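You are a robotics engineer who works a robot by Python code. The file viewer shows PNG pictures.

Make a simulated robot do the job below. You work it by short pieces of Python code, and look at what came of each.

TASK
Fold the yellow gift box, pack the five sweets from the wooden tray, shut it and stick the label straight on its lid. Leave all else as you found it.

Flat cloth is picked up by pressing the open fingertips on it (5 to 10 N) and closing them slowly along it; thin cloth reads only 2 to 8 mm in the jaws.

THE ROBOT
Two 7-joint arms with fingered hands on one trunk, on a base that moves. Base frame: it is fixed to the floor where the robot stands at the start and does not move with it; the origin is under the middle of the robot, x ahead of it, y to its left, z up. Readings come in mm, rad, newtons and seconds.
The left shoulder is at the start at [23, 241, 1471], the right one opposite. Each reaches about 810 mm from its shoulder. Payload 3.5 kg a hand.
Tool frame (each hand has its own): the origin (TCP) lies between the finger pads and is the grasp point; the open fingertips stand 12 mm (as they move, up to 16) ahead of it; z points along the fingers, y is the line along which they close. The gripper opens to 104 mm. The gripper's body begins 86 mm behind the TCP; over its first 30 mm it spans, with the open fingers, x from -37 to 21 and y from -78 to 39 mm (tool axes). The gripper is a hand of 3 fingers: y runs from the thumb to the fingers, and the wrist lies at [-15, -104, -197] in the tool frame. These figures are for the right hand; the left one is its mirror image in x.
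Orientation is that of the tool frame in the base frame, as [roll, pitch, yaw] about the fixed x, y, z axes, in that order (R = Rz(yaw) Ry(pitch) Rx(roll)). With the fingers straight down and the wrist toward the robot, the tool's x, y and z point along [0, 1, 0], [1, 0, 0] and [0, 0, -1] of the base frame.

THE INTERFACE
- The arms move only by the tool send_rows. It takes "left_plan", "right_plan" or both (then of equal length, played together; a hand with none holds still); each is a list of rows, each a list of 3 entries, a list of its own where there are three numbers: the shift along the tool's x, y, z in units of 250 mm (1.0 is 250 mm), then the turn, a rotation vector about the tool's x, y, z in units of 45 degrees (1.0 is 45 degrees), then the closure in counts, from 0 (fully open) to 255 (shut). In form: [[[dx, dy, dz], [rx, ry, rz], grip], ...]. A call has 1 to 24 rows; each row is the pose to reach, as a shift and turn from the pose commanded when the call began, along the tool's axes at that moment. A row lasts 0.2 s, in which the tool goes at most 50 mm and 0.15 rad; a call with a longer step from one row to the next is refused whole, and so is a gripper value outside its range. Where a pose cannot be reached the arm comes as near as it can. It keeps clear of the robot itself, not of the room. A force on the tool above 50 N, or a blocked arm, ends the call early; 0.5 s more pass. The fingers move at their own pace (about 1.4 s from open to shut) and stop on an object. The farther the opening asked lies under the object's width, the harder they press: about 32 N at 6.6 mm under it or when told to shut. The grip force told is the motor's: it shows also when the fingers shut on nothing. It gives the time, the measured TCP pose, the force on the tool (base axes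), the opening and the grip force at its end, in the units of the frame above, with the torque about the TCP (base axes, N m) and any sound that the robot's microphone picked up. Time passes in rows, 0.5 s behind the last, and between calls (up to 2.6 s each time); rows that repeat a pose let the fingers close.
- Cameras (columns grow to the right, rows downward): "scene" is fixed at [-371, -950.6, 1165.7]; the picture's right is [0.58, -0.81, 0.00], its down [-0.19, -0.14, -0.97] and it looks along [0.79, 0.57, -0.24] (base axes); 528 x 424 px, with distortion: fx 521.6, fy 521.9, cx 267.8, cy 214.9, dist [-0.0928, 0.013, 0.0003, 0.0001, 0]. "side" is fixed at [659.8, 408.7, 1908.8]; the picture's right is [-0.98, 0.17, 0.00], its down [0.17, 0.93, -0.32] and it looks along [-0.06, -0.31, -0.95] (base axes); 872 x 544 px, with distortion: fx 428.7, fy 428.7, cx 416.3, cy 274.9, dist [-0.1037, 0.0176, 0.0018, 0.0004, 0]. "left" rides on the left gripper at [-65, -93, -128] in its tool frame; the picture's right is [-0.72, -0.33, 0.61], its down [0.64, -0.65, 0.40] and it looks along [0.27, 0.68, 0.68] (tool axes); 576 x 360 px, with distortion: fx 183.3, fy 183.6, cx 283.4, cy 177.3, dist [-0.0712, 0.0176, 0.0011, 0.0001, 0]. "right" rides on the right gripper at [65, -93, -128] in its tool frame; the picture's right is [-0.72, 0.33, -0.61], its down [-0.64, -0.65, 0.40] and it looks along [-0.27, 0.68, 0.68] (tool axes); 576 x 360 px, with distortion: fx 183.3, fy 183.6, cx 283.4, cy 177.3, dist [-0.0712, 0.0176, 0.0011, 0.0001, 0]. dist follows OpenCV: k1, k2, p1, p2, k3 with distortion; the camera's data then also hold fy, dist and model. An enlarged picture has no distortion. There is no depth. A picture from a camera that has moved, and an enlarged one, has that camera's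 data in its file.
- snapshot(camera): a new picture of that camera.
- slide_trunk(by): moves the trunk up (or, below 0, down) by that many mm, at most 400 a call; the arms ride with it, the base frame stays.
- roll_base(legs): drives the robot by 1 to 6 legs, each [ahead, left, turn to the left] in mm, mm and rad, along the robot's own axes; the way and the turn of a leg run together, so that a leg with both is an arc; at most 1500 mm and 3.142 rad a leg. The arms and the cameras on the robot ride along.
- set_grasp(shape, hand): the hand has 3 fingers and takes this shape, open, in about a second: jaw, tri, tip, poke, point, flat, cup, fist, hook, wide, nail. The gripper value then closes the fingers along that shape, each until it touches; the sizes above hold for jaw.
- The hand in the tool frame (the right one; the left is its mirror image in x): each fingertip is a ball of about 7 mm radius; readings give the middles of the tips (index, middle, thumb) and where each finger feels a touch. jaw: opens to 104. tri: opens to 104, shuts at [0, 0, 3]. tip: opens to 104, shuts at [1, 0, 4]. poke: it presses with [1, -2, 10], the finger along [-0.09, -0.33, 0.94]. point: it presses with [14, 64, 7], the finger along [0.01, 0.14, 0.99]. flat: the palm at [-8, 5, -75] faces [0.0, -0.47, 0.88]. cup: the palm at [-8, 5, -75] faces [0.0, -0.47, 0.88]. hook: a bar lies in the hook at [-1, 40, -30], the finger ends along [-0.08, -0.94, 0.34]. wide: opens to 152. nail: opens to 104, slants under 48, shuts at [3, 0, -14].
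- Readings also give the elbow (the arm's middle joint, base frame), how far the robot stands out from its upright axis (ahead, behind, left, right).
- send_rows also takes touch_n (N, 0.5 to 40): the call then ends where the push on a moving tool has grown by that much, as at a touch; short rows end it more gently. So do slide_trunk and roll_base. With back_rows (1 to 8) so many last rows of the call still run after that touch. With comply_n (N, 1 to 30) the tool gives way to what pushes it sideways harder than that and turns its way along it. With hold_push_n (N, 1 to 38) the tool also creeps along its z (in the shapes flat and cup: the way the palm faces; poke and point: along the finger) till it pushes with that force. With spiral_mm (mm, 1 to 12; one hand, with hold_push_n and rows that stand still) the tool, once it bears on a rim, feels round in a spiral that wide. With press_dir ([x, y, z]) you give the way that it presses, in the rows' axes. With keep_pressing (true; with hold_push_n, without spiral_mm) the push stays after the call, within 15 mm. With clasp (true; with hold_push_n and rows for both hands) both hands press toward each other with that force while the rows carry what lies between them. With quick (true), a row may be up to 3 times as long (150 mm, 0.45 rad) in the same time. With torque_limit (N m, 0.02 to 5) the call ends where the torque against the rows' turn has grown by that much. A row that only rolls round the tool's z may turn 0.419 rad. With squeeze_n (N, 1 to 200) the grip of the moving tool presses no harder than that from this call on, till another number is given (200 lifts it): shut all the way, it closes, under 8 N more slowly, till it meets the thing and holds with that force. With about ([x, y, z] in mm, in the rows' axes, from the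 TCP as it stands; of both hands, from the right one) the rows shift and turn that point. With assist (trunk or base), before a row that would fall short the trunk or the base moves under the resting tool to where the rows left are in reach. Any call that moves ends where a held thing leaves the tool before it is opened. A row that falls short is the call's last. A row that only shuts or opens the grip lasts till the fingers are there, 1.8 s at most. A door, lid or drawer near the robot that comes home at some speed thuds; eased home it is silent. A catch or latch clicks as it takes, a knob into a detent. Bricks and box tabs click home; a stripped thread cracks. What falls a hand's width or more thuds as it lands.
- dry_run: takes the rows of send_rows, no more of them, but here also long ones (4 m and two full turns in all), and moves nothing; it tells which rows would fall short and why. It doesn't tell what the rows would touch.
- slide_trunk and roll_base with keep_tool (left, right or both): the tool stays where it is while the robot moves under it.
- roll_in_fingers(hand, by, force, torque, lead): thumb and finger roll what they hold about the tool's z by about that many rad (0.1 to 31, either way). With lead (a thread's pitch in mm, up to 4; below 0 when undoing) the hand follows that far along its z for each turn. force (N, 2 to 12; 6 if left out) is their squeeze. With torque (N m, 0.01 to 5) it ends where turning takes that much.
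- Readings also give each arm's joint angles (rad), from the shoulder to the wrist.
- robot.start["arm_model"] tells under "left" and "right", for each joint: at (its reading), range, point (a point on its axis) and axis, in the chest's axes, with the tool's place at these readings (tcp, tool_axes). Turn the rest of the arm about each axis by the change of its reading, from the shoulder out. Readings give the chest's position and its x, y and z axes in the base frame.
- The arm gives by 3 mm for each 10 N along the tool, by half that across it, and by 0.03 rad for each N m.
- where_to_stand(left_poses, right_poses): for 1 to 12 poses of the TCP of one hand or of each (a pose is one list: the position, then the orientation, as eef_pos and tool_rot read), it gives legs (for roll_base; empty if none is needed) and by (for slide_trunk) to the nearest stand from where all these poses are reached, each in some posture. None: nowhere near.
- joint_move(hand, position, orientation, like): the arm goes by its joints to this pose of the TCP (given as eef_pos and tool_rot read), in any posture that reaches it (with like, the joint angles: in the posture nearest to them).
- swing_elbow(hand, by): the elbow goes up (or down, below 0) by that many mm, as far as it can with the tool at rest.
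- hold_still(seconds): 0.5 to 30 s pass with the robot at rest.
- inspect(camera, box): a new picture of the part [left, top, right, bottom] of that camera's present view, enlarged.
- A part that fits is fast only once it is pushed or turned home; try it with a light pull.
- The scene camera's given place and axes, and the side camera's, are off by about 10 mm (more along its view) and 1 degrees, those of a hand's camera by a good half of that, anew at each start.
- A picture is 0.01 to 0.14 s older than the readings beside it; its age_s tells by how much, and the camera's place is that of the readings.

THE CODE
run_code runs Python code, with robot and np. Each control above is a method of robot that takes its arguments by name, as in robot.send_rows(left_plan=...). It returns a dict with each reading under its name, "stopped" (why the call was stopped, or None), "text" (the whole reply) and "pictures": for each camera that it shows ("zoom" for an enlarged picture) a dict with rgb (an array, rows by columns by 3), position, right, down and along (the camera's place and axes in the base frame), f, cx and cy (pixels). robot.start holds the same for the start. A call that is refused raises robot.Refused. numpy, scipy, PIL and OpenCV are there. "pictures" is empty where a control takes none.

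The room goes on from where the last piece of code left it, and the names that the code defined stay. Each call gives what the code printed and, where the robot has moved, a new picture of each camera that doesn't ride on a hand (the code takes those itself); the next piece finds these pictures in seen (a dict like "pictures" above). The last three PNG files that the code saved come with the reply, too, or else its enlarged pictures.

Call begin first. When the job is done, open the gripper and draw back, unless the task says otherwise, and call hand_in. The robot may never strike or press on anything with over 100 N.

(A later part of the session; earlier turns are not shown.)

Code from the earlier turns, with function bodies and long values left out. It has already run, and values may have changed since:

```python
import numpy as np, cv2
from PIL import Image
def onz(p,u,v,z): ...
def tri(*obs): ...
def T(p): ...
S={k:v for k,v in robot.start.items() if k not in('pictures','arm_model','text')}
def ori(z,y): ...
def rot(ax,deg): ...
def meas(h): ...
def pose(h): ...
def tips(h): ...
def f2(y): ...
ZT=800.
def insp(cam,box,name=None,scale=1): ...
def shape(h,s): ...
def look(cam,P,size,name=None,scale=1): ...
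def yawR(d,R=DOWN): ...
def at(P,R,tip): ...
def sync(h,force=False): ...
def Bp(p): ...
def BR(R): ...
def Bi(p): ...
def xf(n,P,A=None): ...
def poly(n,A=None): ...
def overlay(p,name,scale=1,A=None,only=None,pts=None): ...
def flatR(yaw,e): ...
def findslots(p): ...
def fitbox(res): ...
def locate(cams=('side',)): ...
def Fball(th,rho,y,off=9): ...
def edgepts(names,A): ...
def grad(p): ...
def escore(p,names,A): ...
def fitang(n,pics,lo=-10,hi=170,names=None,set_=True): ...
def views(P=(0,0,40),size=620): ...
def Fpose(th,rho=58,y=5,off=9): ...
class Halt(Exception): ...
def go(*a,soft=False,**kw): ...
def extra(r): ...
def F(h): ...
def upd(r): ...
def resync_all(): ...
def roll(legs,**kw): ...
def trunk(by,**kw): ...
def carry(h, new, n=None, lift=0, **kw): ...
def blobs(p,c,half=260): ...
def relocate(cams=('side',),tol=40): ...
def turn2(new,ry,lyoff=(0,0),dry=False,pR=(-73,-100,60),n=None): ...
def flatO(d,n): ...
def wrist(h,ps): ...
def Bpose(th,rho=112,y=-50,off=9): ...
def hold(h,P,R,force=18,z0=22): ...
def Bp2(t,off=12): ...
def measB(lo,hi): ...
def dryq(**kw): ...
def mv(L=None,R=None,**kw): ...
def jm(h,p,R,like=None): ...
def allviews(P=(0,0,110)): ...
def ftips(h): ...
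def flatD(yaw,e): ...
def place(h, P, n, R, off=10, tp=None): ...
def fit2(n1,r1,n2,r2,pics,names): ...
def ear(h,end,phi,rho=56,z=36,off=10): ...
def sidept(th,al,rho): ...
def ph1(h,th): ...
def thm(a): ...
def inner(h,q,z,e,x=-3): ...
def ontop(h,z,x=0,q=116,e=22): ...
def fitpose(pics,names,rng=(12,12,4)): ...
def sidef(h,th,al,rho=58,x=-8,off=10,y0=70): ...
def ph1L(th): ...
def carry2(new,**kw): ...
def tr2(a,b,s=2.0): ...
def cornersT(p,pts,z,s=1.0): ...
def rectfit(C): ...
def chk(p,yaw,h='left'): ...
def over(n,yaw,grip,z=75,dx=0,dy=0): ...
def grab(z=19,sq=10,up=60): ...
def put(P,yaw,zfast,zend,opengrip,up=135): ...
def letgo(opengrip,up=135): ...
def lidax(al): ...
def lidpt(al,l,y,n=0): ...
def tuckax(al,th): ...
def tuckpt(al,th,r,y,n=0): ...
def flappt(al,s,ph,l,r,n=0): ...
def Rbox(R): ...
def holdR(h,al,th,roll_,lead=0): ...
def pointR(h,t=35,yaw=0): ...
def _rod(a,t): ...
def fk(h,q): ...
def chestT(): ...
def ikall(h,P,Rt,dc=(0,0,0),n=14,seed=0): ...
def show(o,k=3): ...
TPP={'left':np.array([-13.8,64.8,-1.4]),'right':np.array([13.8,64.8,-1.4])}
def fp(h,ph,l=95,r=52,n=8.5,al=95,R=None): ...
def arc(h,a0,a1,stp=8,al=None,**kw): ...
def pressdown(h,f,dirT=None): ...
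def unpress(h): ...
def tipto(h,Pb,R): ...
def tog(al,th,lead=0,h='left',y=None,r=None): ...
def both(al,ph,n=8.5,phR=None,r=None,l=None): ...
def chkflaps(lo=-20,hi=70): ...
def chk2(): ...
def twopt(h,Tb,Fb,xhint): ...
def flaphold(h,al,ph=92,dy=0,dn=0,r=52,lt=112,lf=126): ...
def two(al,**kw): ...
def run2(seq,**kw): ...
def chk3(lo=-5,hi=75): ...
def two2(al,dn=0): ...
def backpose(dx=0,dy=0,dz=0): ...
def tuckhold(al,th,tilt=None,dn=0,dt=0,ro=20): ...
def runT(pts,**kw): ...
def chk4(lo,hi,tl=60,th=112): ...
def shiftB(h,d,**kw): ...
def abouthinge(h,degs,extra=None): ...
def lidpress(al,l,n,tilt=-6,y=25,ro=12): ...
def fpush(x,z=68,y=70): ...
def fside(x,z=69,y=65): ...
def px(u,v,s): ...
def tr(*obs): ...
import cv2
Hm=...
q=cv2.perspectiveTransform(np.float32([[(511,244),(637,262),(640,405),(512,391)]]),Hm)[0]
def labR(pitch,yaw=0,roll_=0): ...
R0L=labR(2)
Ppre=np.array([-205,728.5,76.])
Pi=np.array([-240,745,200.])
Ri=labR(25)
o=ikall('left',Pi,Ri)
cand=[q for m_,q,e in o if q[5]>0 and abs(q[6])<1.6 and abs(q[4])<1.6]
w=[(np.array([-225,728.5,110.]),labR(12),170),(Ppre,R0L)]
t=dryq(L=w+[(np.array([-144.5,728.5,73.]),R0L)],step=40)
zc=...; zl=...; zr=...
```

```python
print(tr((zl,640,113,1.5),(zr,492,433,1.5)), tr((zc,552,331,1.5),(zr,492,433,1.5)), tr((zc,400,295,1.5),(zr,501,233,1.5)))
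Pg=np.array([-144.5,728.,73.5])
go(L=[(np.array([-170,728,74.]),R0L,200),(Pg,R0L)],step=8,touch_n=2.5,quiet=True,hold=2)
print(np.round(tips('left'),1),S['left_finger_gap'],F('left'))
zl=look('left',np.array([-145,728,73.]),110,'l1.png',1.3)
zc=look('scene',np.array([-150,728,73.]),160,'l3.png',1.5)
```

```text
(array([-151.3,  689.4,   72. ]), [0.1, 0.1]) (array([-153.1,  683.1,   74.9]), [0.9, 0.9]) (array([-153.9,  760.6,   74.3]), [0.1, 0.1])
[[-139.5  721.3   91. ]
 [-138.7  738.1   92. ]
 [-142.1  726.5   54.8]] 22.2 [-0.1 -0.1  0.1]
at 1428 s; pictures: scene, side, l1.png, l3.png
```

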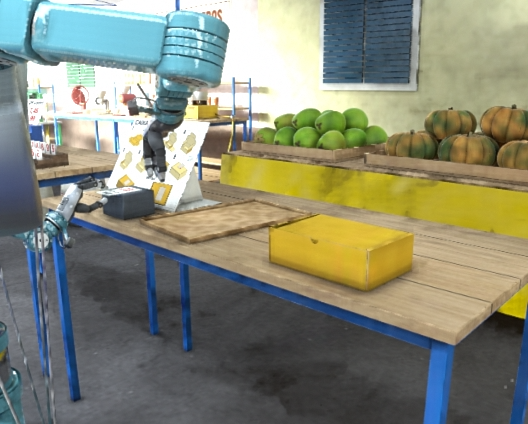

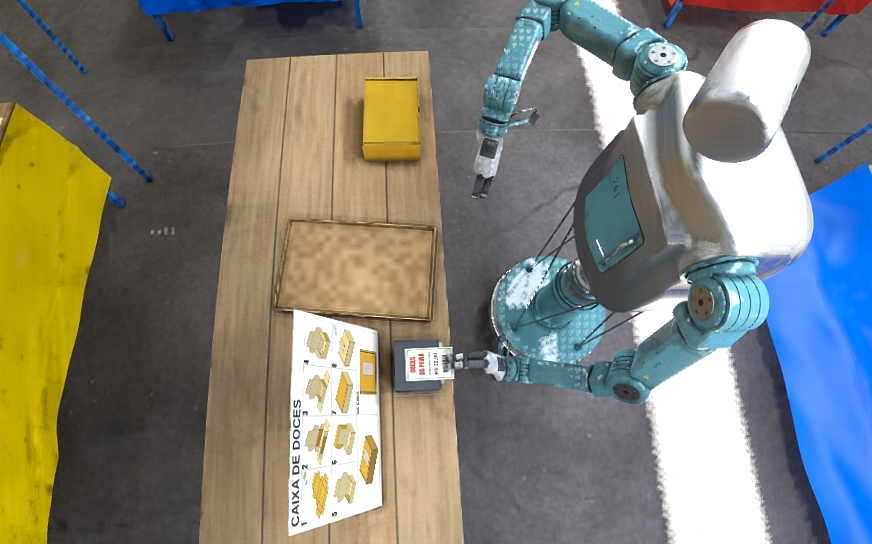

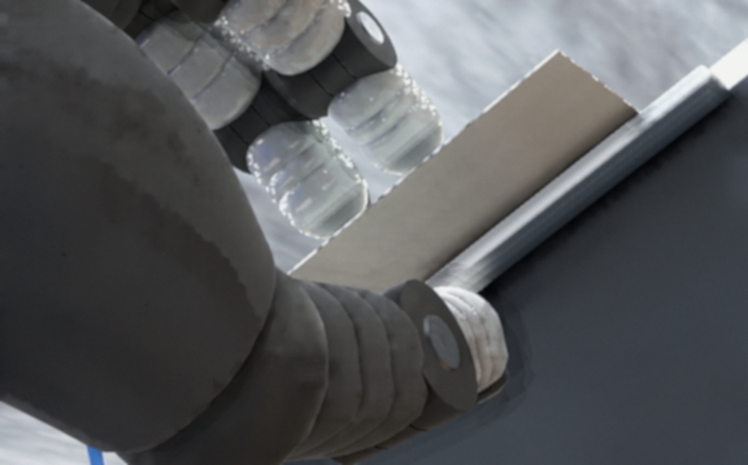

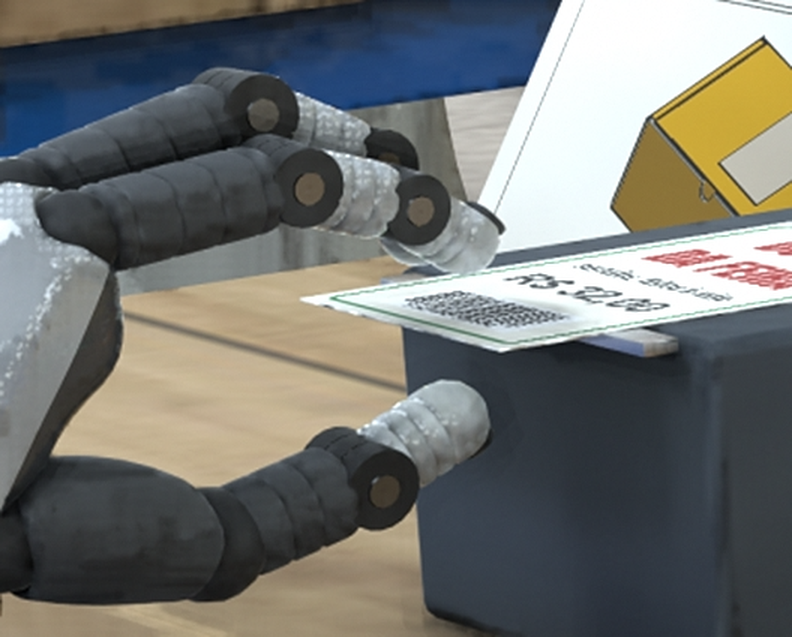

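```python
go(L=[(None,None,255)],squeeze_n=10,hold=3,quiet=True,soft=True)
print(np.round(tips('left'),1),S['left_finger_gap'],S['left_grasp_force'],F('left'))
zc=look('scene',np.array([-120,728,73.]),200,'l1.png',1.5)
p0,R0=pose('left')
for d in [(-3,0,1.5),(-8,0,4)]:
    go(L=[(p0+np.array(d),R0)],step=1.5,hold=2,quiet=True,soft=True)
    print(d,F('left'),S['stopped'],S['left_grasp_force'])
    if np.linalg.norm(F('left'))>7: break
zc=look('scene',np.array([-120,728,73.]),200,'l2.png',1.5)
zs2=look('side',np.array([-100,717,75.]),260,'l3.png',1.2)
```

```text
[[-139.2  721.5   80.1]
 [-138.7  738.5   80.8]
 [-142.   728.2   69.8]] 0.5 9.9 [ 0.3 -0.2  1.8]
(-3, 0, 1.5) [5.8 0.1 1.3] None 10.3
(-8, 0, 4) [ 0.1 -0.2  0.1] None 10.3
at 1432 s; pictures: scene, side, l1.png, l2.png, l3.png
```

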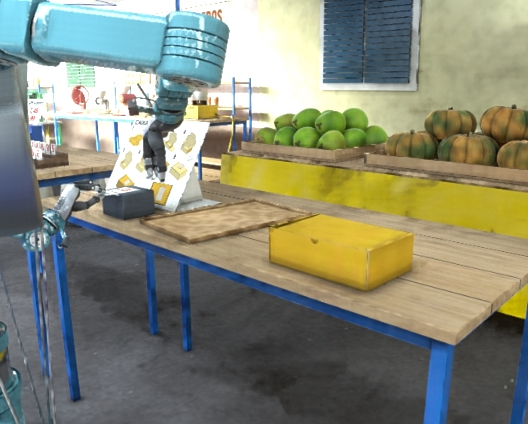

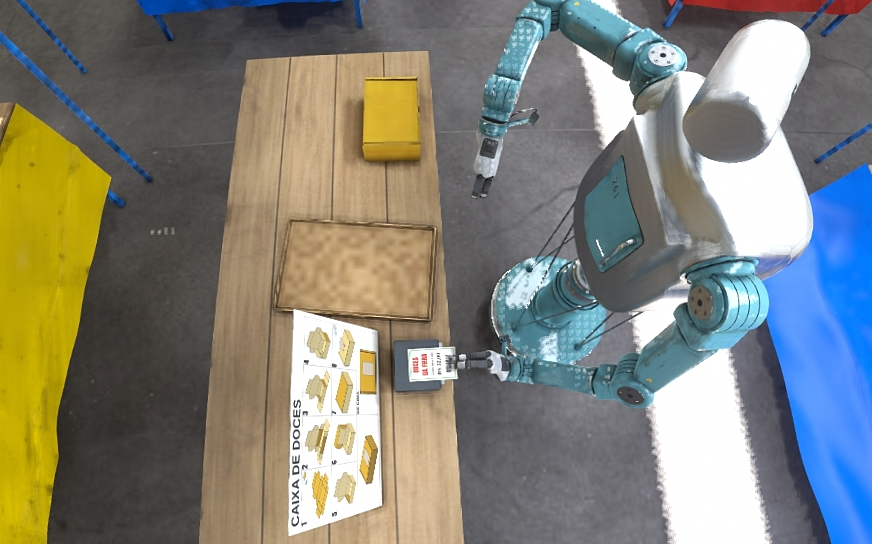

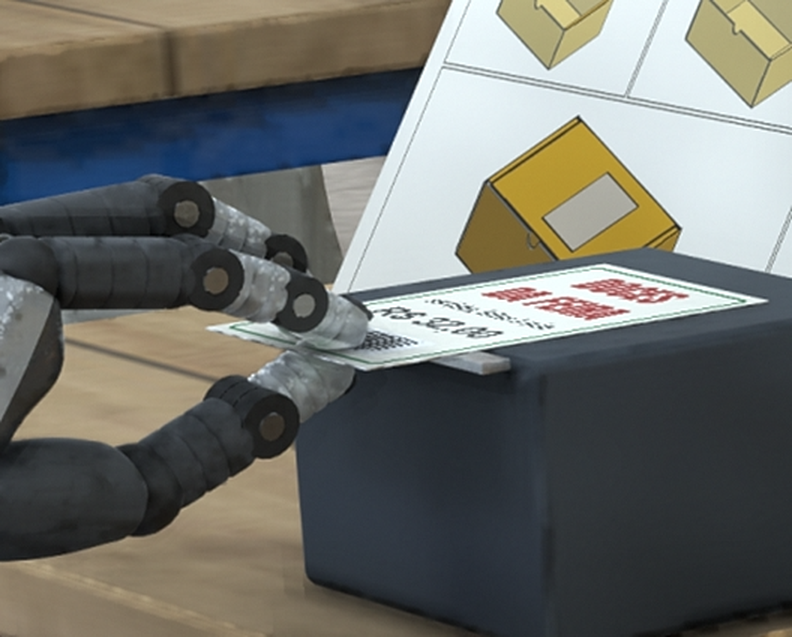

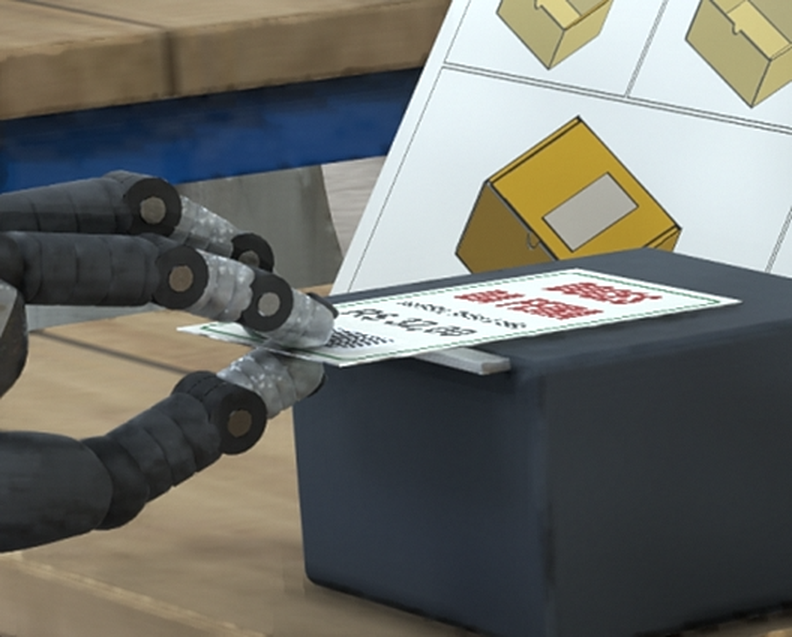

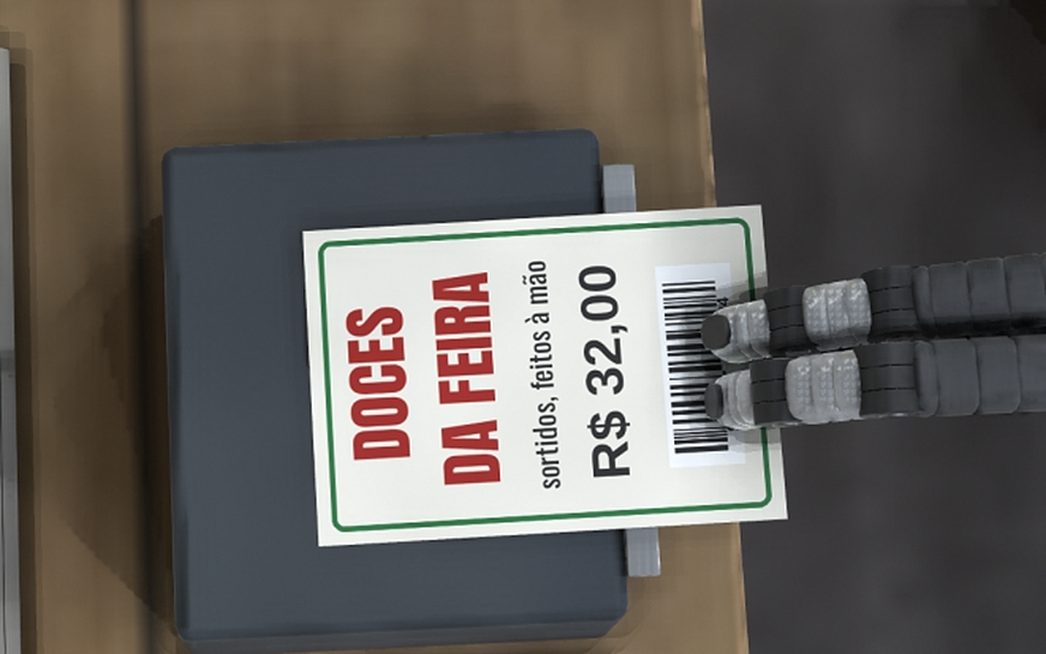

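```python
p0,R0=pose('left')
go(L=[(p0+np.array([-3,0,25]),R0),(p0+np.array([-25,0,70]),R0)],step=6,hold=3,quiet=True,soft=True)
print(F('left'),S['stopped'],S['left_grasp_force'],np.round(tips('left'),1))
c=meas('left')[0]+np.array([45,0,-5])
zc=look('scene',c,220,'l2.png',1.5)
zs2=look('side',c,240,'l3.png',1.2)
zr=look('right',c,220,'l1.png',1.5)
```

```text
[-0.2  0.  -0. ] None 9.8 [[-172.9  721.1  151.9]
 [-174.1  737.8  150.5]
 [-175.4  727.1  140. ]]
at 1435 s; pictures: scene, side, l2.png, l3.png, l1.png
```

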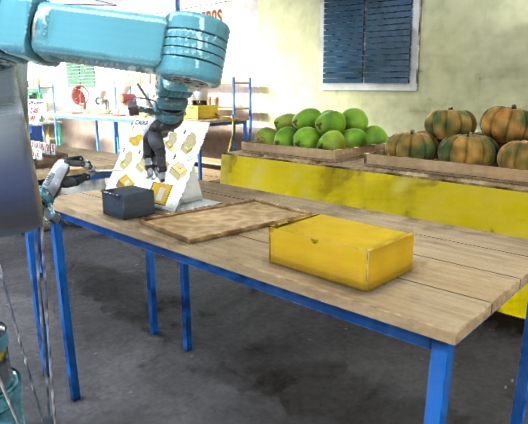

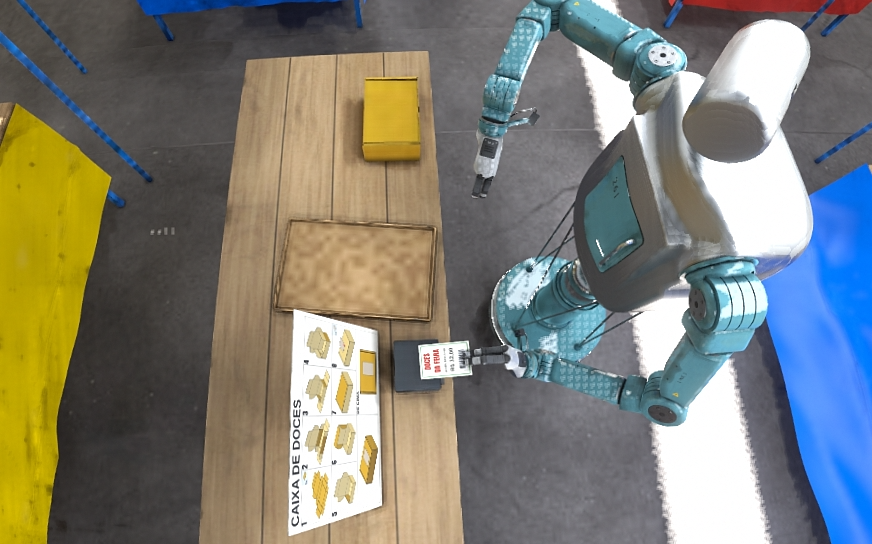

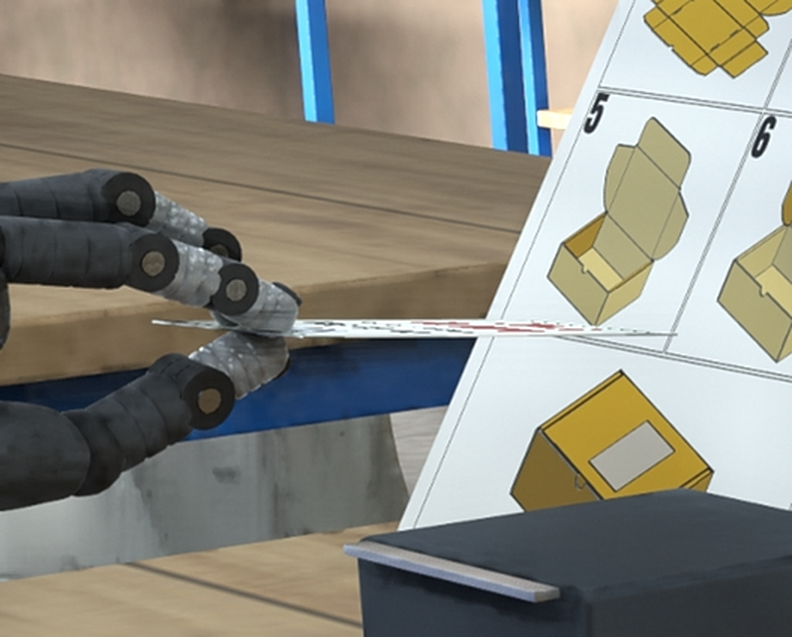

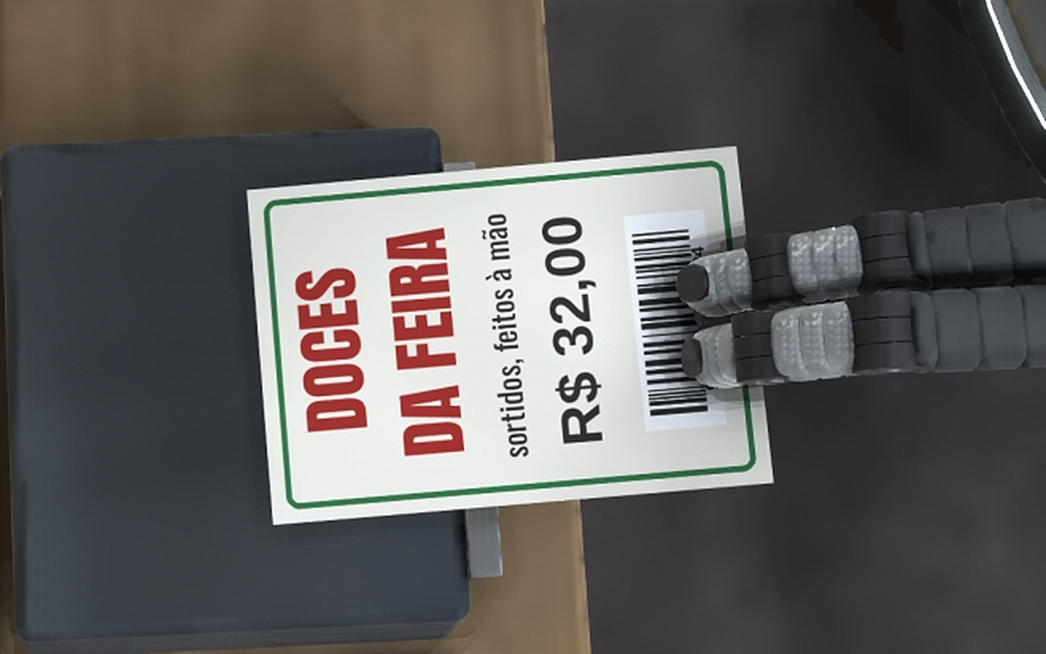

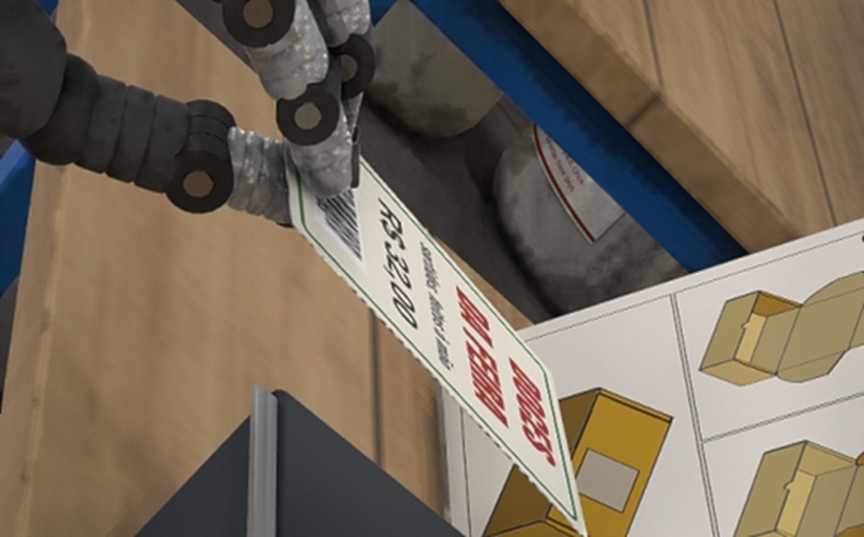

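```python
LQ=np.array([tr((zs2,736,146,1.2),(zr,291,221,1.5))[0],tr((zs2,247,190,1.2),(zr,586,535,1.5))[0],tr((zs2,273,525,1.2),(zr,548,372,1.5))[0]])
print(LQ)
roll([[0,-570,0]])
print(T(S['chest position']),S['left_grasp_force'])
Rl=labR(10); Pl=Bp([-51,-20,108.])
print('left',dryq(L=[(Pl+np.array([0,0,30.]),Rl),(Pl,Rl)],step=50)); show(ikall('left',Pl,Rl),2)
for dc in [(0,0,0),(30,0,-40),(50,0,-40)]:
    print(dc)
    show(ikall('left',Pl,Rl,dc),1)
    for yw in (40,70):
        show(ikall('right',Bp([45,-20,95.]),yawR(yw),dc),1)
```

```text
[[-183.   688.3  146.8]
 [ -70.8  691.8  134.1]
 [ -72.8  767.2  129.3]]
chest [-595.2 -115.1  465.3] [-34.8, -470.9, -0.123] None
[-595.2 -115.1  465.3] 9.6
left None
  margin 0.60 [ 0.6  0.2 -1.4  1.  -1.6 -1.4  2.3] elbow [-422.  162.  205.]
  margin 0.59 [ 0.5  0.2 -1.2  1.   1.3  1.3 -0.8] elbow [-444.  156.  192.]
(0, 0, 0)
  margin 0.60 [ 0.6  0.2 -1.4  1.  -1.6 -1.4  2.3] elbow [-422.  162.  205.]
  none
  none
(30, 0, -40)
  margin 0.60 [ 0.6  0.3 -1.4  1.4 -1.6 -1.4  2.1] elbow [-404.  201.  167.]
  margin 0.29 [ 1.4 -0.1 -1.6  0.7  1.3 -0.8  0.2] elbow [-258. -295.  347.]
  none
(50, 0, -40)
  margin 0.66 [ 0.2  0.3 -1.   1.4  1.2  1.1 -1. ] elbow [-459.  181.  133.]
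  margin 0.37 [ 1.3 -0.  -1.4  0.9  1.1 -0.8  0.3] elbow [-239. -319.  331.]
  margin 0.20 [ 1.4 -0.2 -1.6  0.4 -1.2  0.9  2.3] elbow [-244. -267.  353.]
at 1439 s; pictures: scene, side
```

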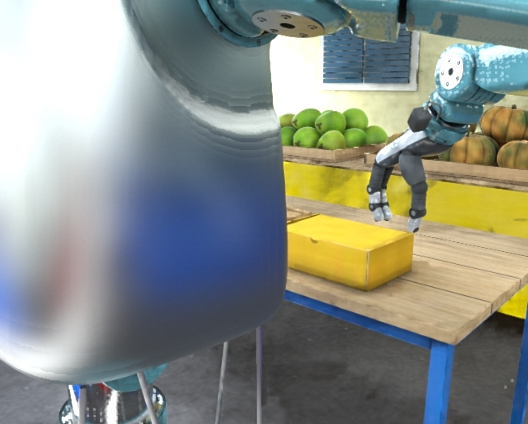

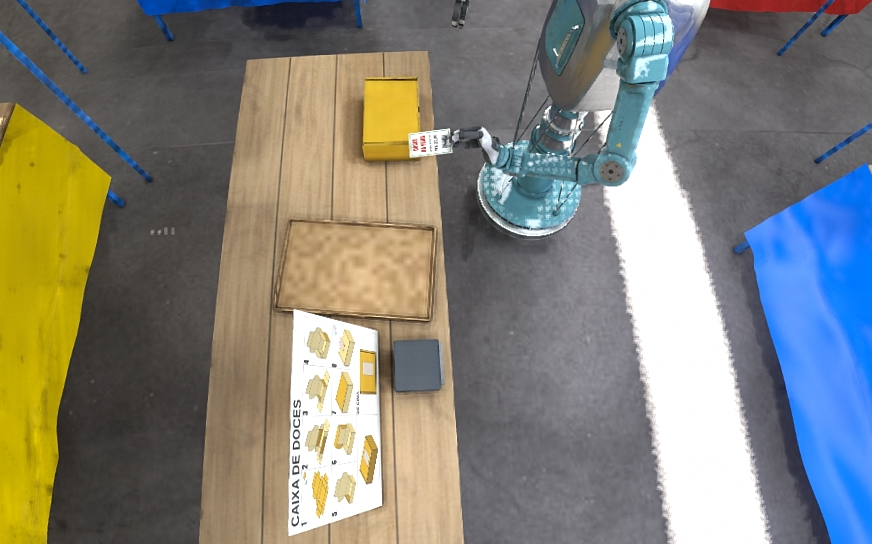

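```python
p0,R0=pose('left')
mv(L=[(p0+np.array([0,0,30.]),R0)],step=15)
roll([[60,0,0]])
trunk(-20)
print(T(S['chest position']),S['left_grasp_force'],np.round(meas('left')[0],1))
shape('right','point')
RpT=pointR('right',15,45)
print(np.round(RpT[:,1],2),np.round(RpT[:,2],2))
def rtip(Pb): return (at(Bp(np.array(Pb,float)),RpT,TPP['right']),RpT)
print('left',dryq(L=[(Pl+np.array([0,0,30.]),Rl),(Pl,Rl),(Pl+np.array([-50,0,0.]),Rl)],step=50))
print('right',dryq(R=[rtip((30,-130,150)),rtip((48,-20,120)),rtip((48,-20,88))],step=50))
show(ikall('right',*rtip((48,-20,88))),2)
```

```text
chest [-533.8 -117.   465.4] [22.2, -480.1, -0.128] None
chest [-530.  -116.   446.3] None
[-530.  -116.   446.3] 9.6 [-118.   150.5  157.5]
[0.7 0.7 0.3] [ 0.2  0.2 -1. ]
left None
right None
  margin 0.69 [ 0.9  0.3 -1.1  1.4  0.6 -0.7  0.2] elbow [-294. -418.  241.]
  margin 0.60 [ 1.4  0.3 -2.   1.4  0.4 -0.4  1.2] elbow [-226. -424.  367.]
at 1444 s; pictures: scene, side
```

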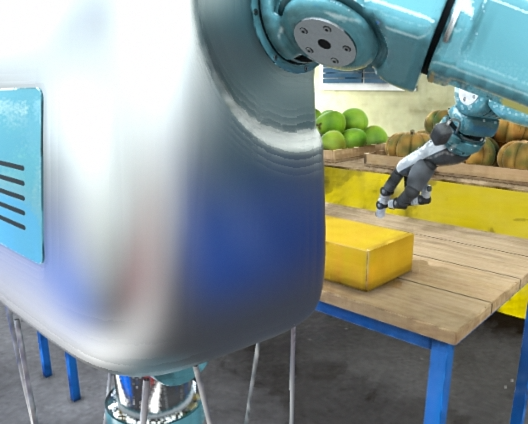

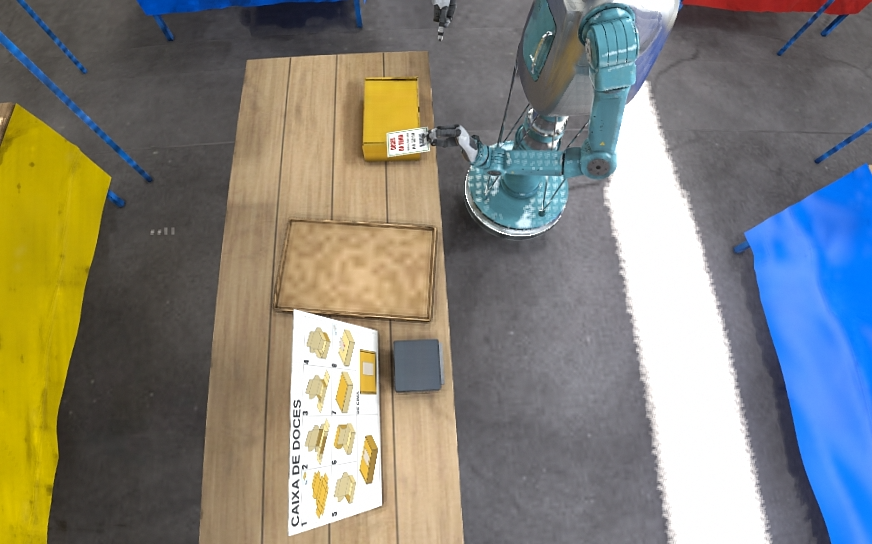

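```python
Rl=rot([0,0,1],-2.7)@rot([0,1,0],11)@rot([1,0,0],3.6)@labR(2)
Pl=Bp([-49,-22,123.])
mv(L=[(Pl+np.array([0,0,25.]),Rl),(Pl,Rl)],step=20,hold=2)
mv(R=[rtip((10,-170,170))],step=35,hold=1)
print(S['left_grasp_force'],F('left'),np.round([Bi(t) for t in tips('left')],1))
zs2=look('side',Bp([0,-5,85.]),330,'l3.png',1.5)
zr=look('right',Bp([0,-20,90.]),260,'l1.png',1.8)
zl=look('left',Bp([-20,-20,90.]),220,'l2.png',1.5)
```

```text
10.0 [ 0.3 -0.6 -0.2] [[-42.8 -29.8 128.6]
 [-41.4 -12.4 129.1]
 [-47.3 -21.4 118.3]]
at 1448 s; pictures: scene, side, l3.png, l1.png, l2.png
```

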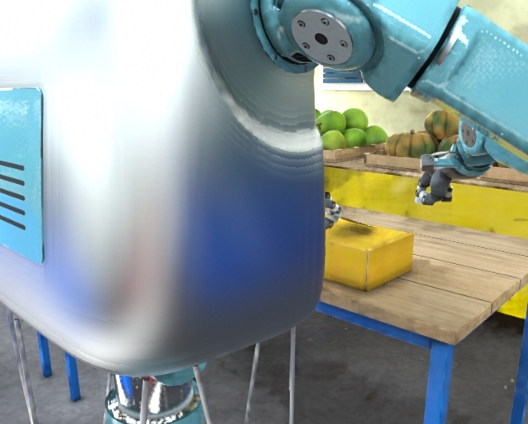

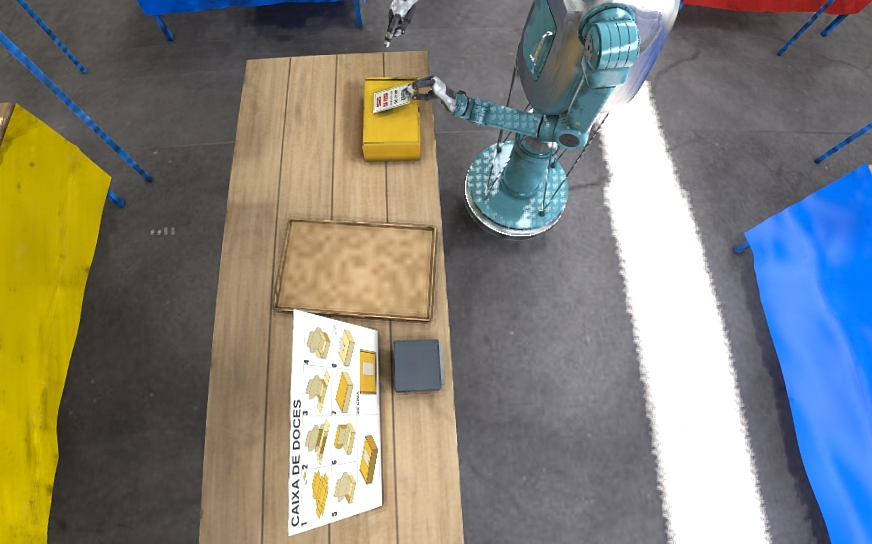

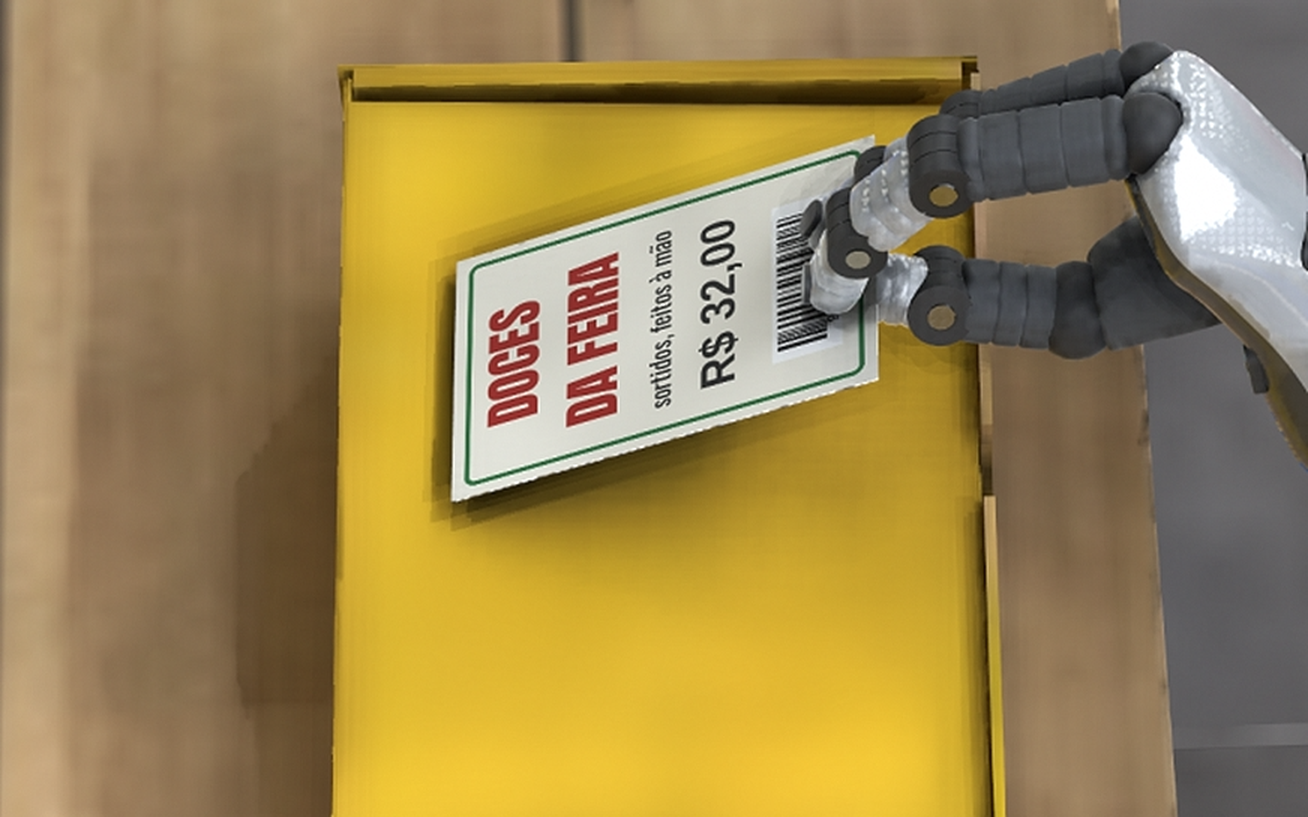

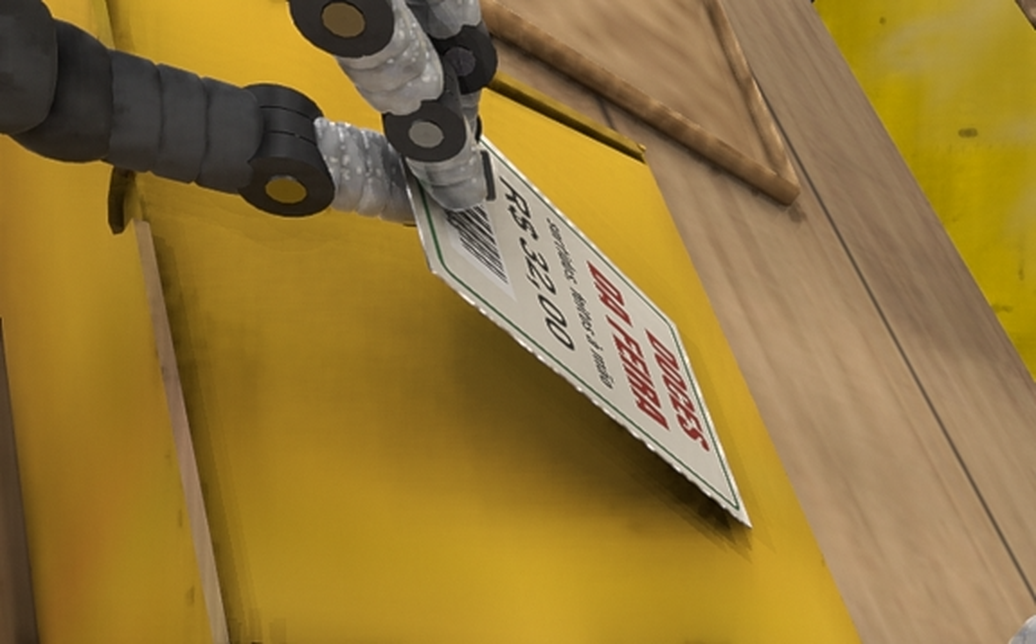

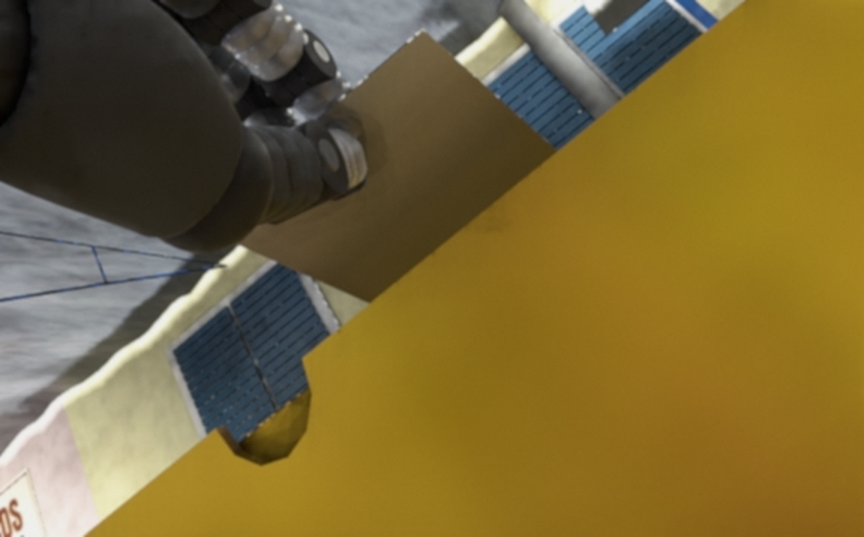

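```python
def trB(*obs):
    r=tri(*[(p,)+px(u,v,s) for p,u,v,s in obs]); return np.round(Bi(T(r[0])),1),r[1]
def onB(p,u,v,s,z): return np.round(Bi(T(onz(p,*px(u,v,s),ZT+z))),1)
print('fr',trB((zs2,457,262,1.5),(zr,751,527,1.8)))
print('fl',trB((zs2,451,501,1.5),(zr,676,324,1.8)))
print('nr',trB((zs2,874,135,1.5),(zr,431,268,1.8),(zl,423,31,1.5)))
print('wall BR',onB(zs2,338,66,1.5,81),'FR',onB(zs2,977,56,1.5,81))
print('lid back',onB(zs2,345,110,1.5,80),onB(zs2,332,815,1.5,80),'front wall',onB(zs2,981,76,1.5,78),onB(zs2,1004,815,1.5,78))
print('BL corner by right cam',onB(zr,645,146,1.8,81),onB(zr,875,642,1.8,80),onB(zr,650,165,1.8,80))
zfull=look('side',Bp([0,0,80.]),480)
im=Image.fromarray(zfull['rgb']); im.resize((im.width*3//2,im.height*3//2),Image.LANCZOS).save('l1.png')
```

```text
fr (array([ 52.8, -59.7,  83.2]), [1.0, 1.0])
fl (array([54.1, 16. , 85.8]), [1.2, 1.2])
nr (array([-52.9, -59.6, 123. ]), [1.3, 1.2, 0.9])
wall BR [  82.9 -123.9   81. ] FR [ -82.2 -123.9   81. ]
lid back [  81.1 -110.7   80. ] [ 82.4 104.3  80. ] front wall [ -83.2 -120.3   78. ] [-81.6 106.4  78. ]
BL corner by right cam [ 84.6 123.2  81. ] [ 88.2 -89.9  80. ] [ 84.1 114.   80. ]
at 1448 s; pictures: l1.png
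```

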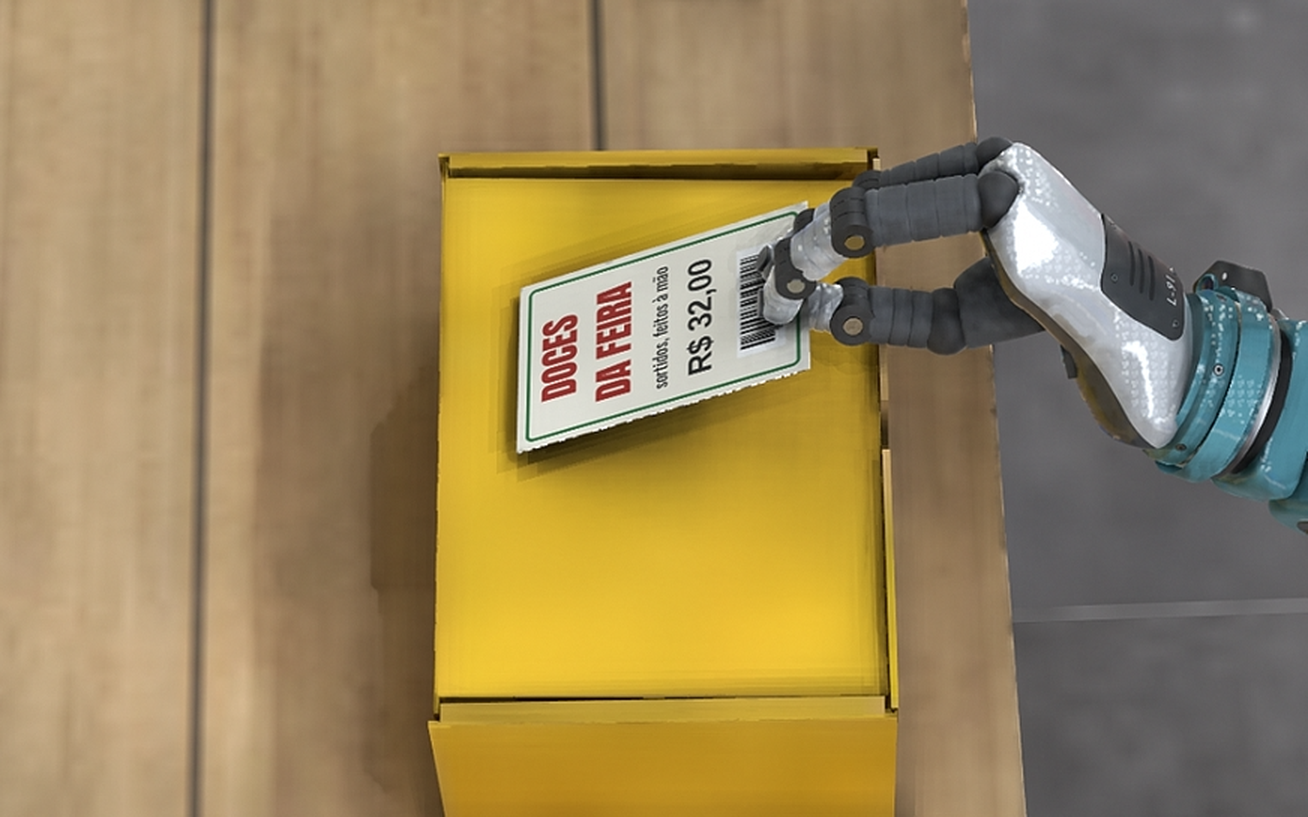

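```python
print('left wall',onB(zfull,428,721,1.5,81),onB(zfull,898,712,1.5,81),'right wall',onB(zfull,438,154,1.5,81),onB(zfull,877,149,1.5,81))
E=Bp([53.5,-21.9,84.5]); p0,R0=pose('left')
lax=Bp([53.5,-21.9,84.5])-Bp([-52.2,-21.9,124.3]); lax/=np.linalg.norm(lax)
Q=rot([0,0,1],-0.25)@rot([0,1,0],-3)@_rod(lax,np.radians(-1.6))
d=Bp([4.2,2.6,0.])-Bp([0,0,0.])
go(L=[(E+Q@(p0-E)+d,Q@R0)],step=3,ang=0.02,hold=3,quiet=True,soft=True)
zs2=look('side',Bp([0,-5,85.]),330,'l3.png',1.5)
zr=look('right',Bp([0,-20,90.]),260,'l1.png',1.8)
print(F('left'))
```

```text
left wall [ 84.5 126.9  81. ] [-81.3 126.9  81. ] right wall [  83.3 -123.9   81. ] [ -81.8 -123.    81. ]
[-0.   0.   0.1]
at 1450 s; pictures: scene, side, l3.png, l1.png
```

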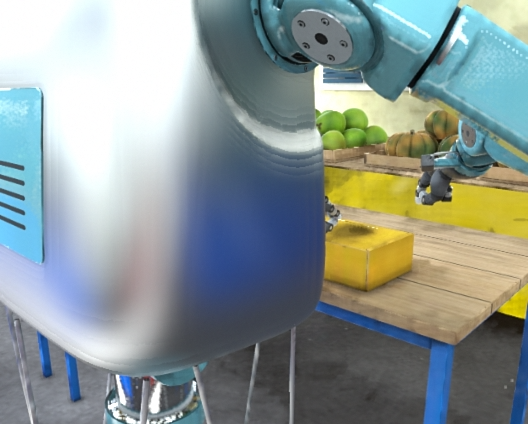

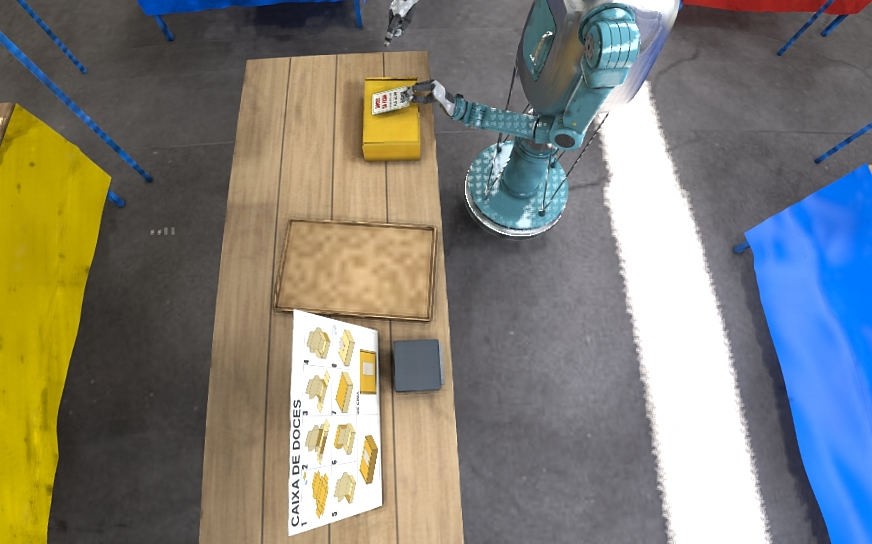

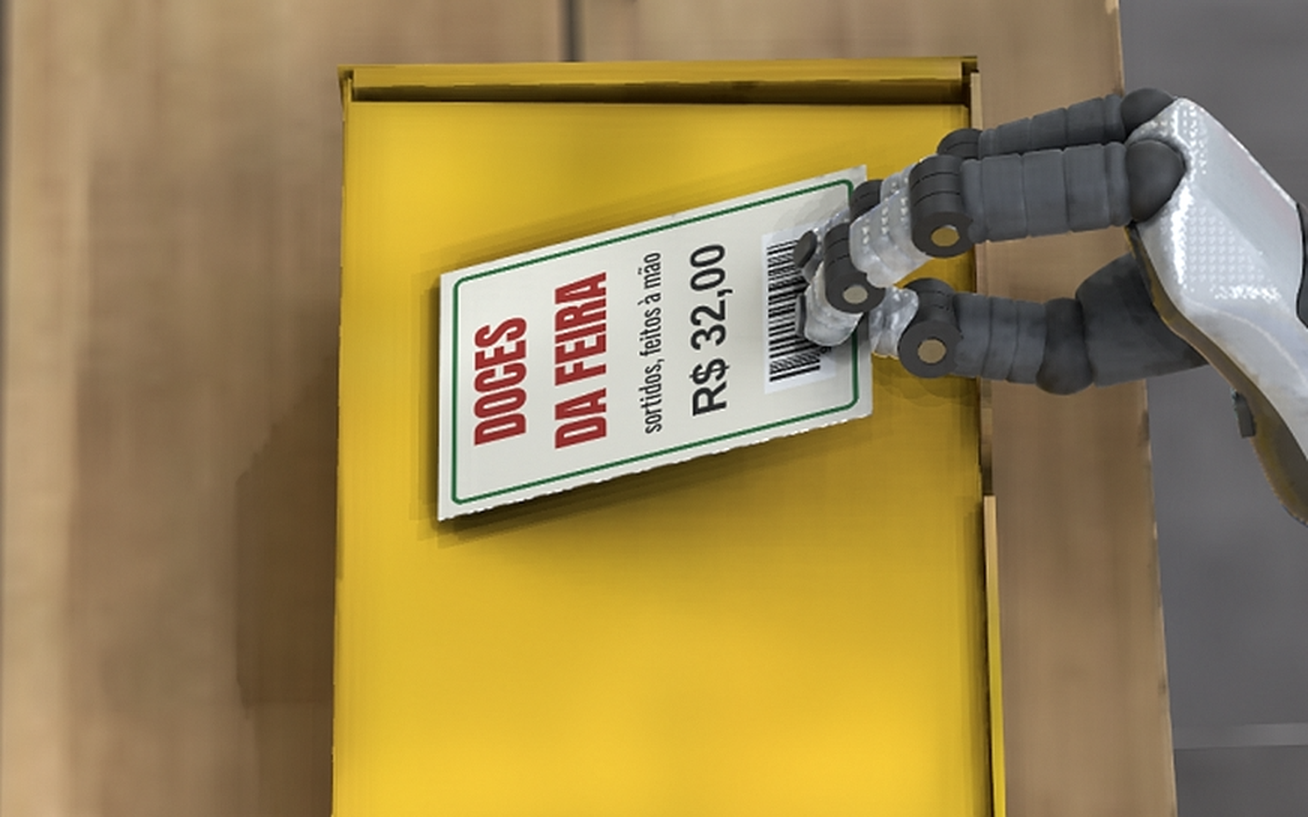

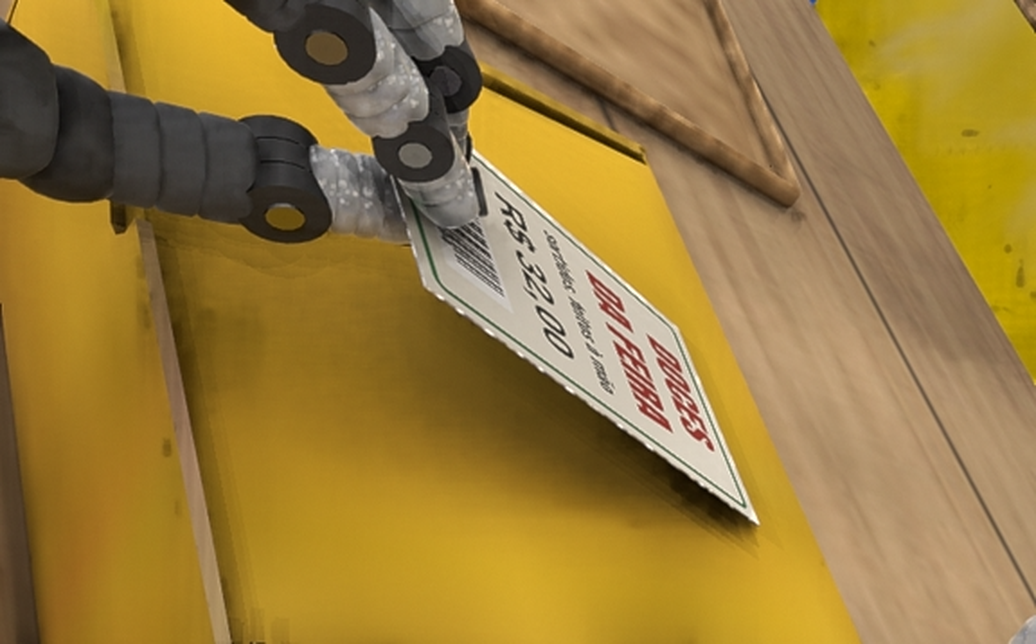

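```python
print('fr',trB((zs2,441,274,1.5),(zr,759,524,1.8)),'fl',trB((zs2,438,520,1.5),(zr,678,328,1.8)),'nr',trB((zs2,865,165,1.5),(zr,423,286,1.8)))
shiftB('left',(0,0,-3),step=1)
zr=look('right',Bp([0,-20,90.]),260,'l1.png',1.8)
shiftB('left',(0,0,-3),step=1)
zr2=look('right',Bp([0,-20,90.]),260,'l2.png',1.8)
zs2=look('side',Bp([0,-5,85.]),330,'l3.png',1.5)
```

```text
fr (array([ 56.9, -56.6,  82.5]), [1.0, 1.0]) fl (array([57.5, 19.3, 82.9]), [1.1, 1.1]) nr (array([-51. , -56.2, 117.1]), [0.8, 0.8])
R [ 0.1 -0.1  0.1] L [ 0.2 -0.4 -0.1] None [-44.4 -18.1 108.3]
R [-0.4 -0.2  0.4] L [-0.5 -0.2 -0. ] None [-46.7 -19.1 105.6]
at 1452 s; pictures: scene, side, l1.png, l2.png, l3.png
```

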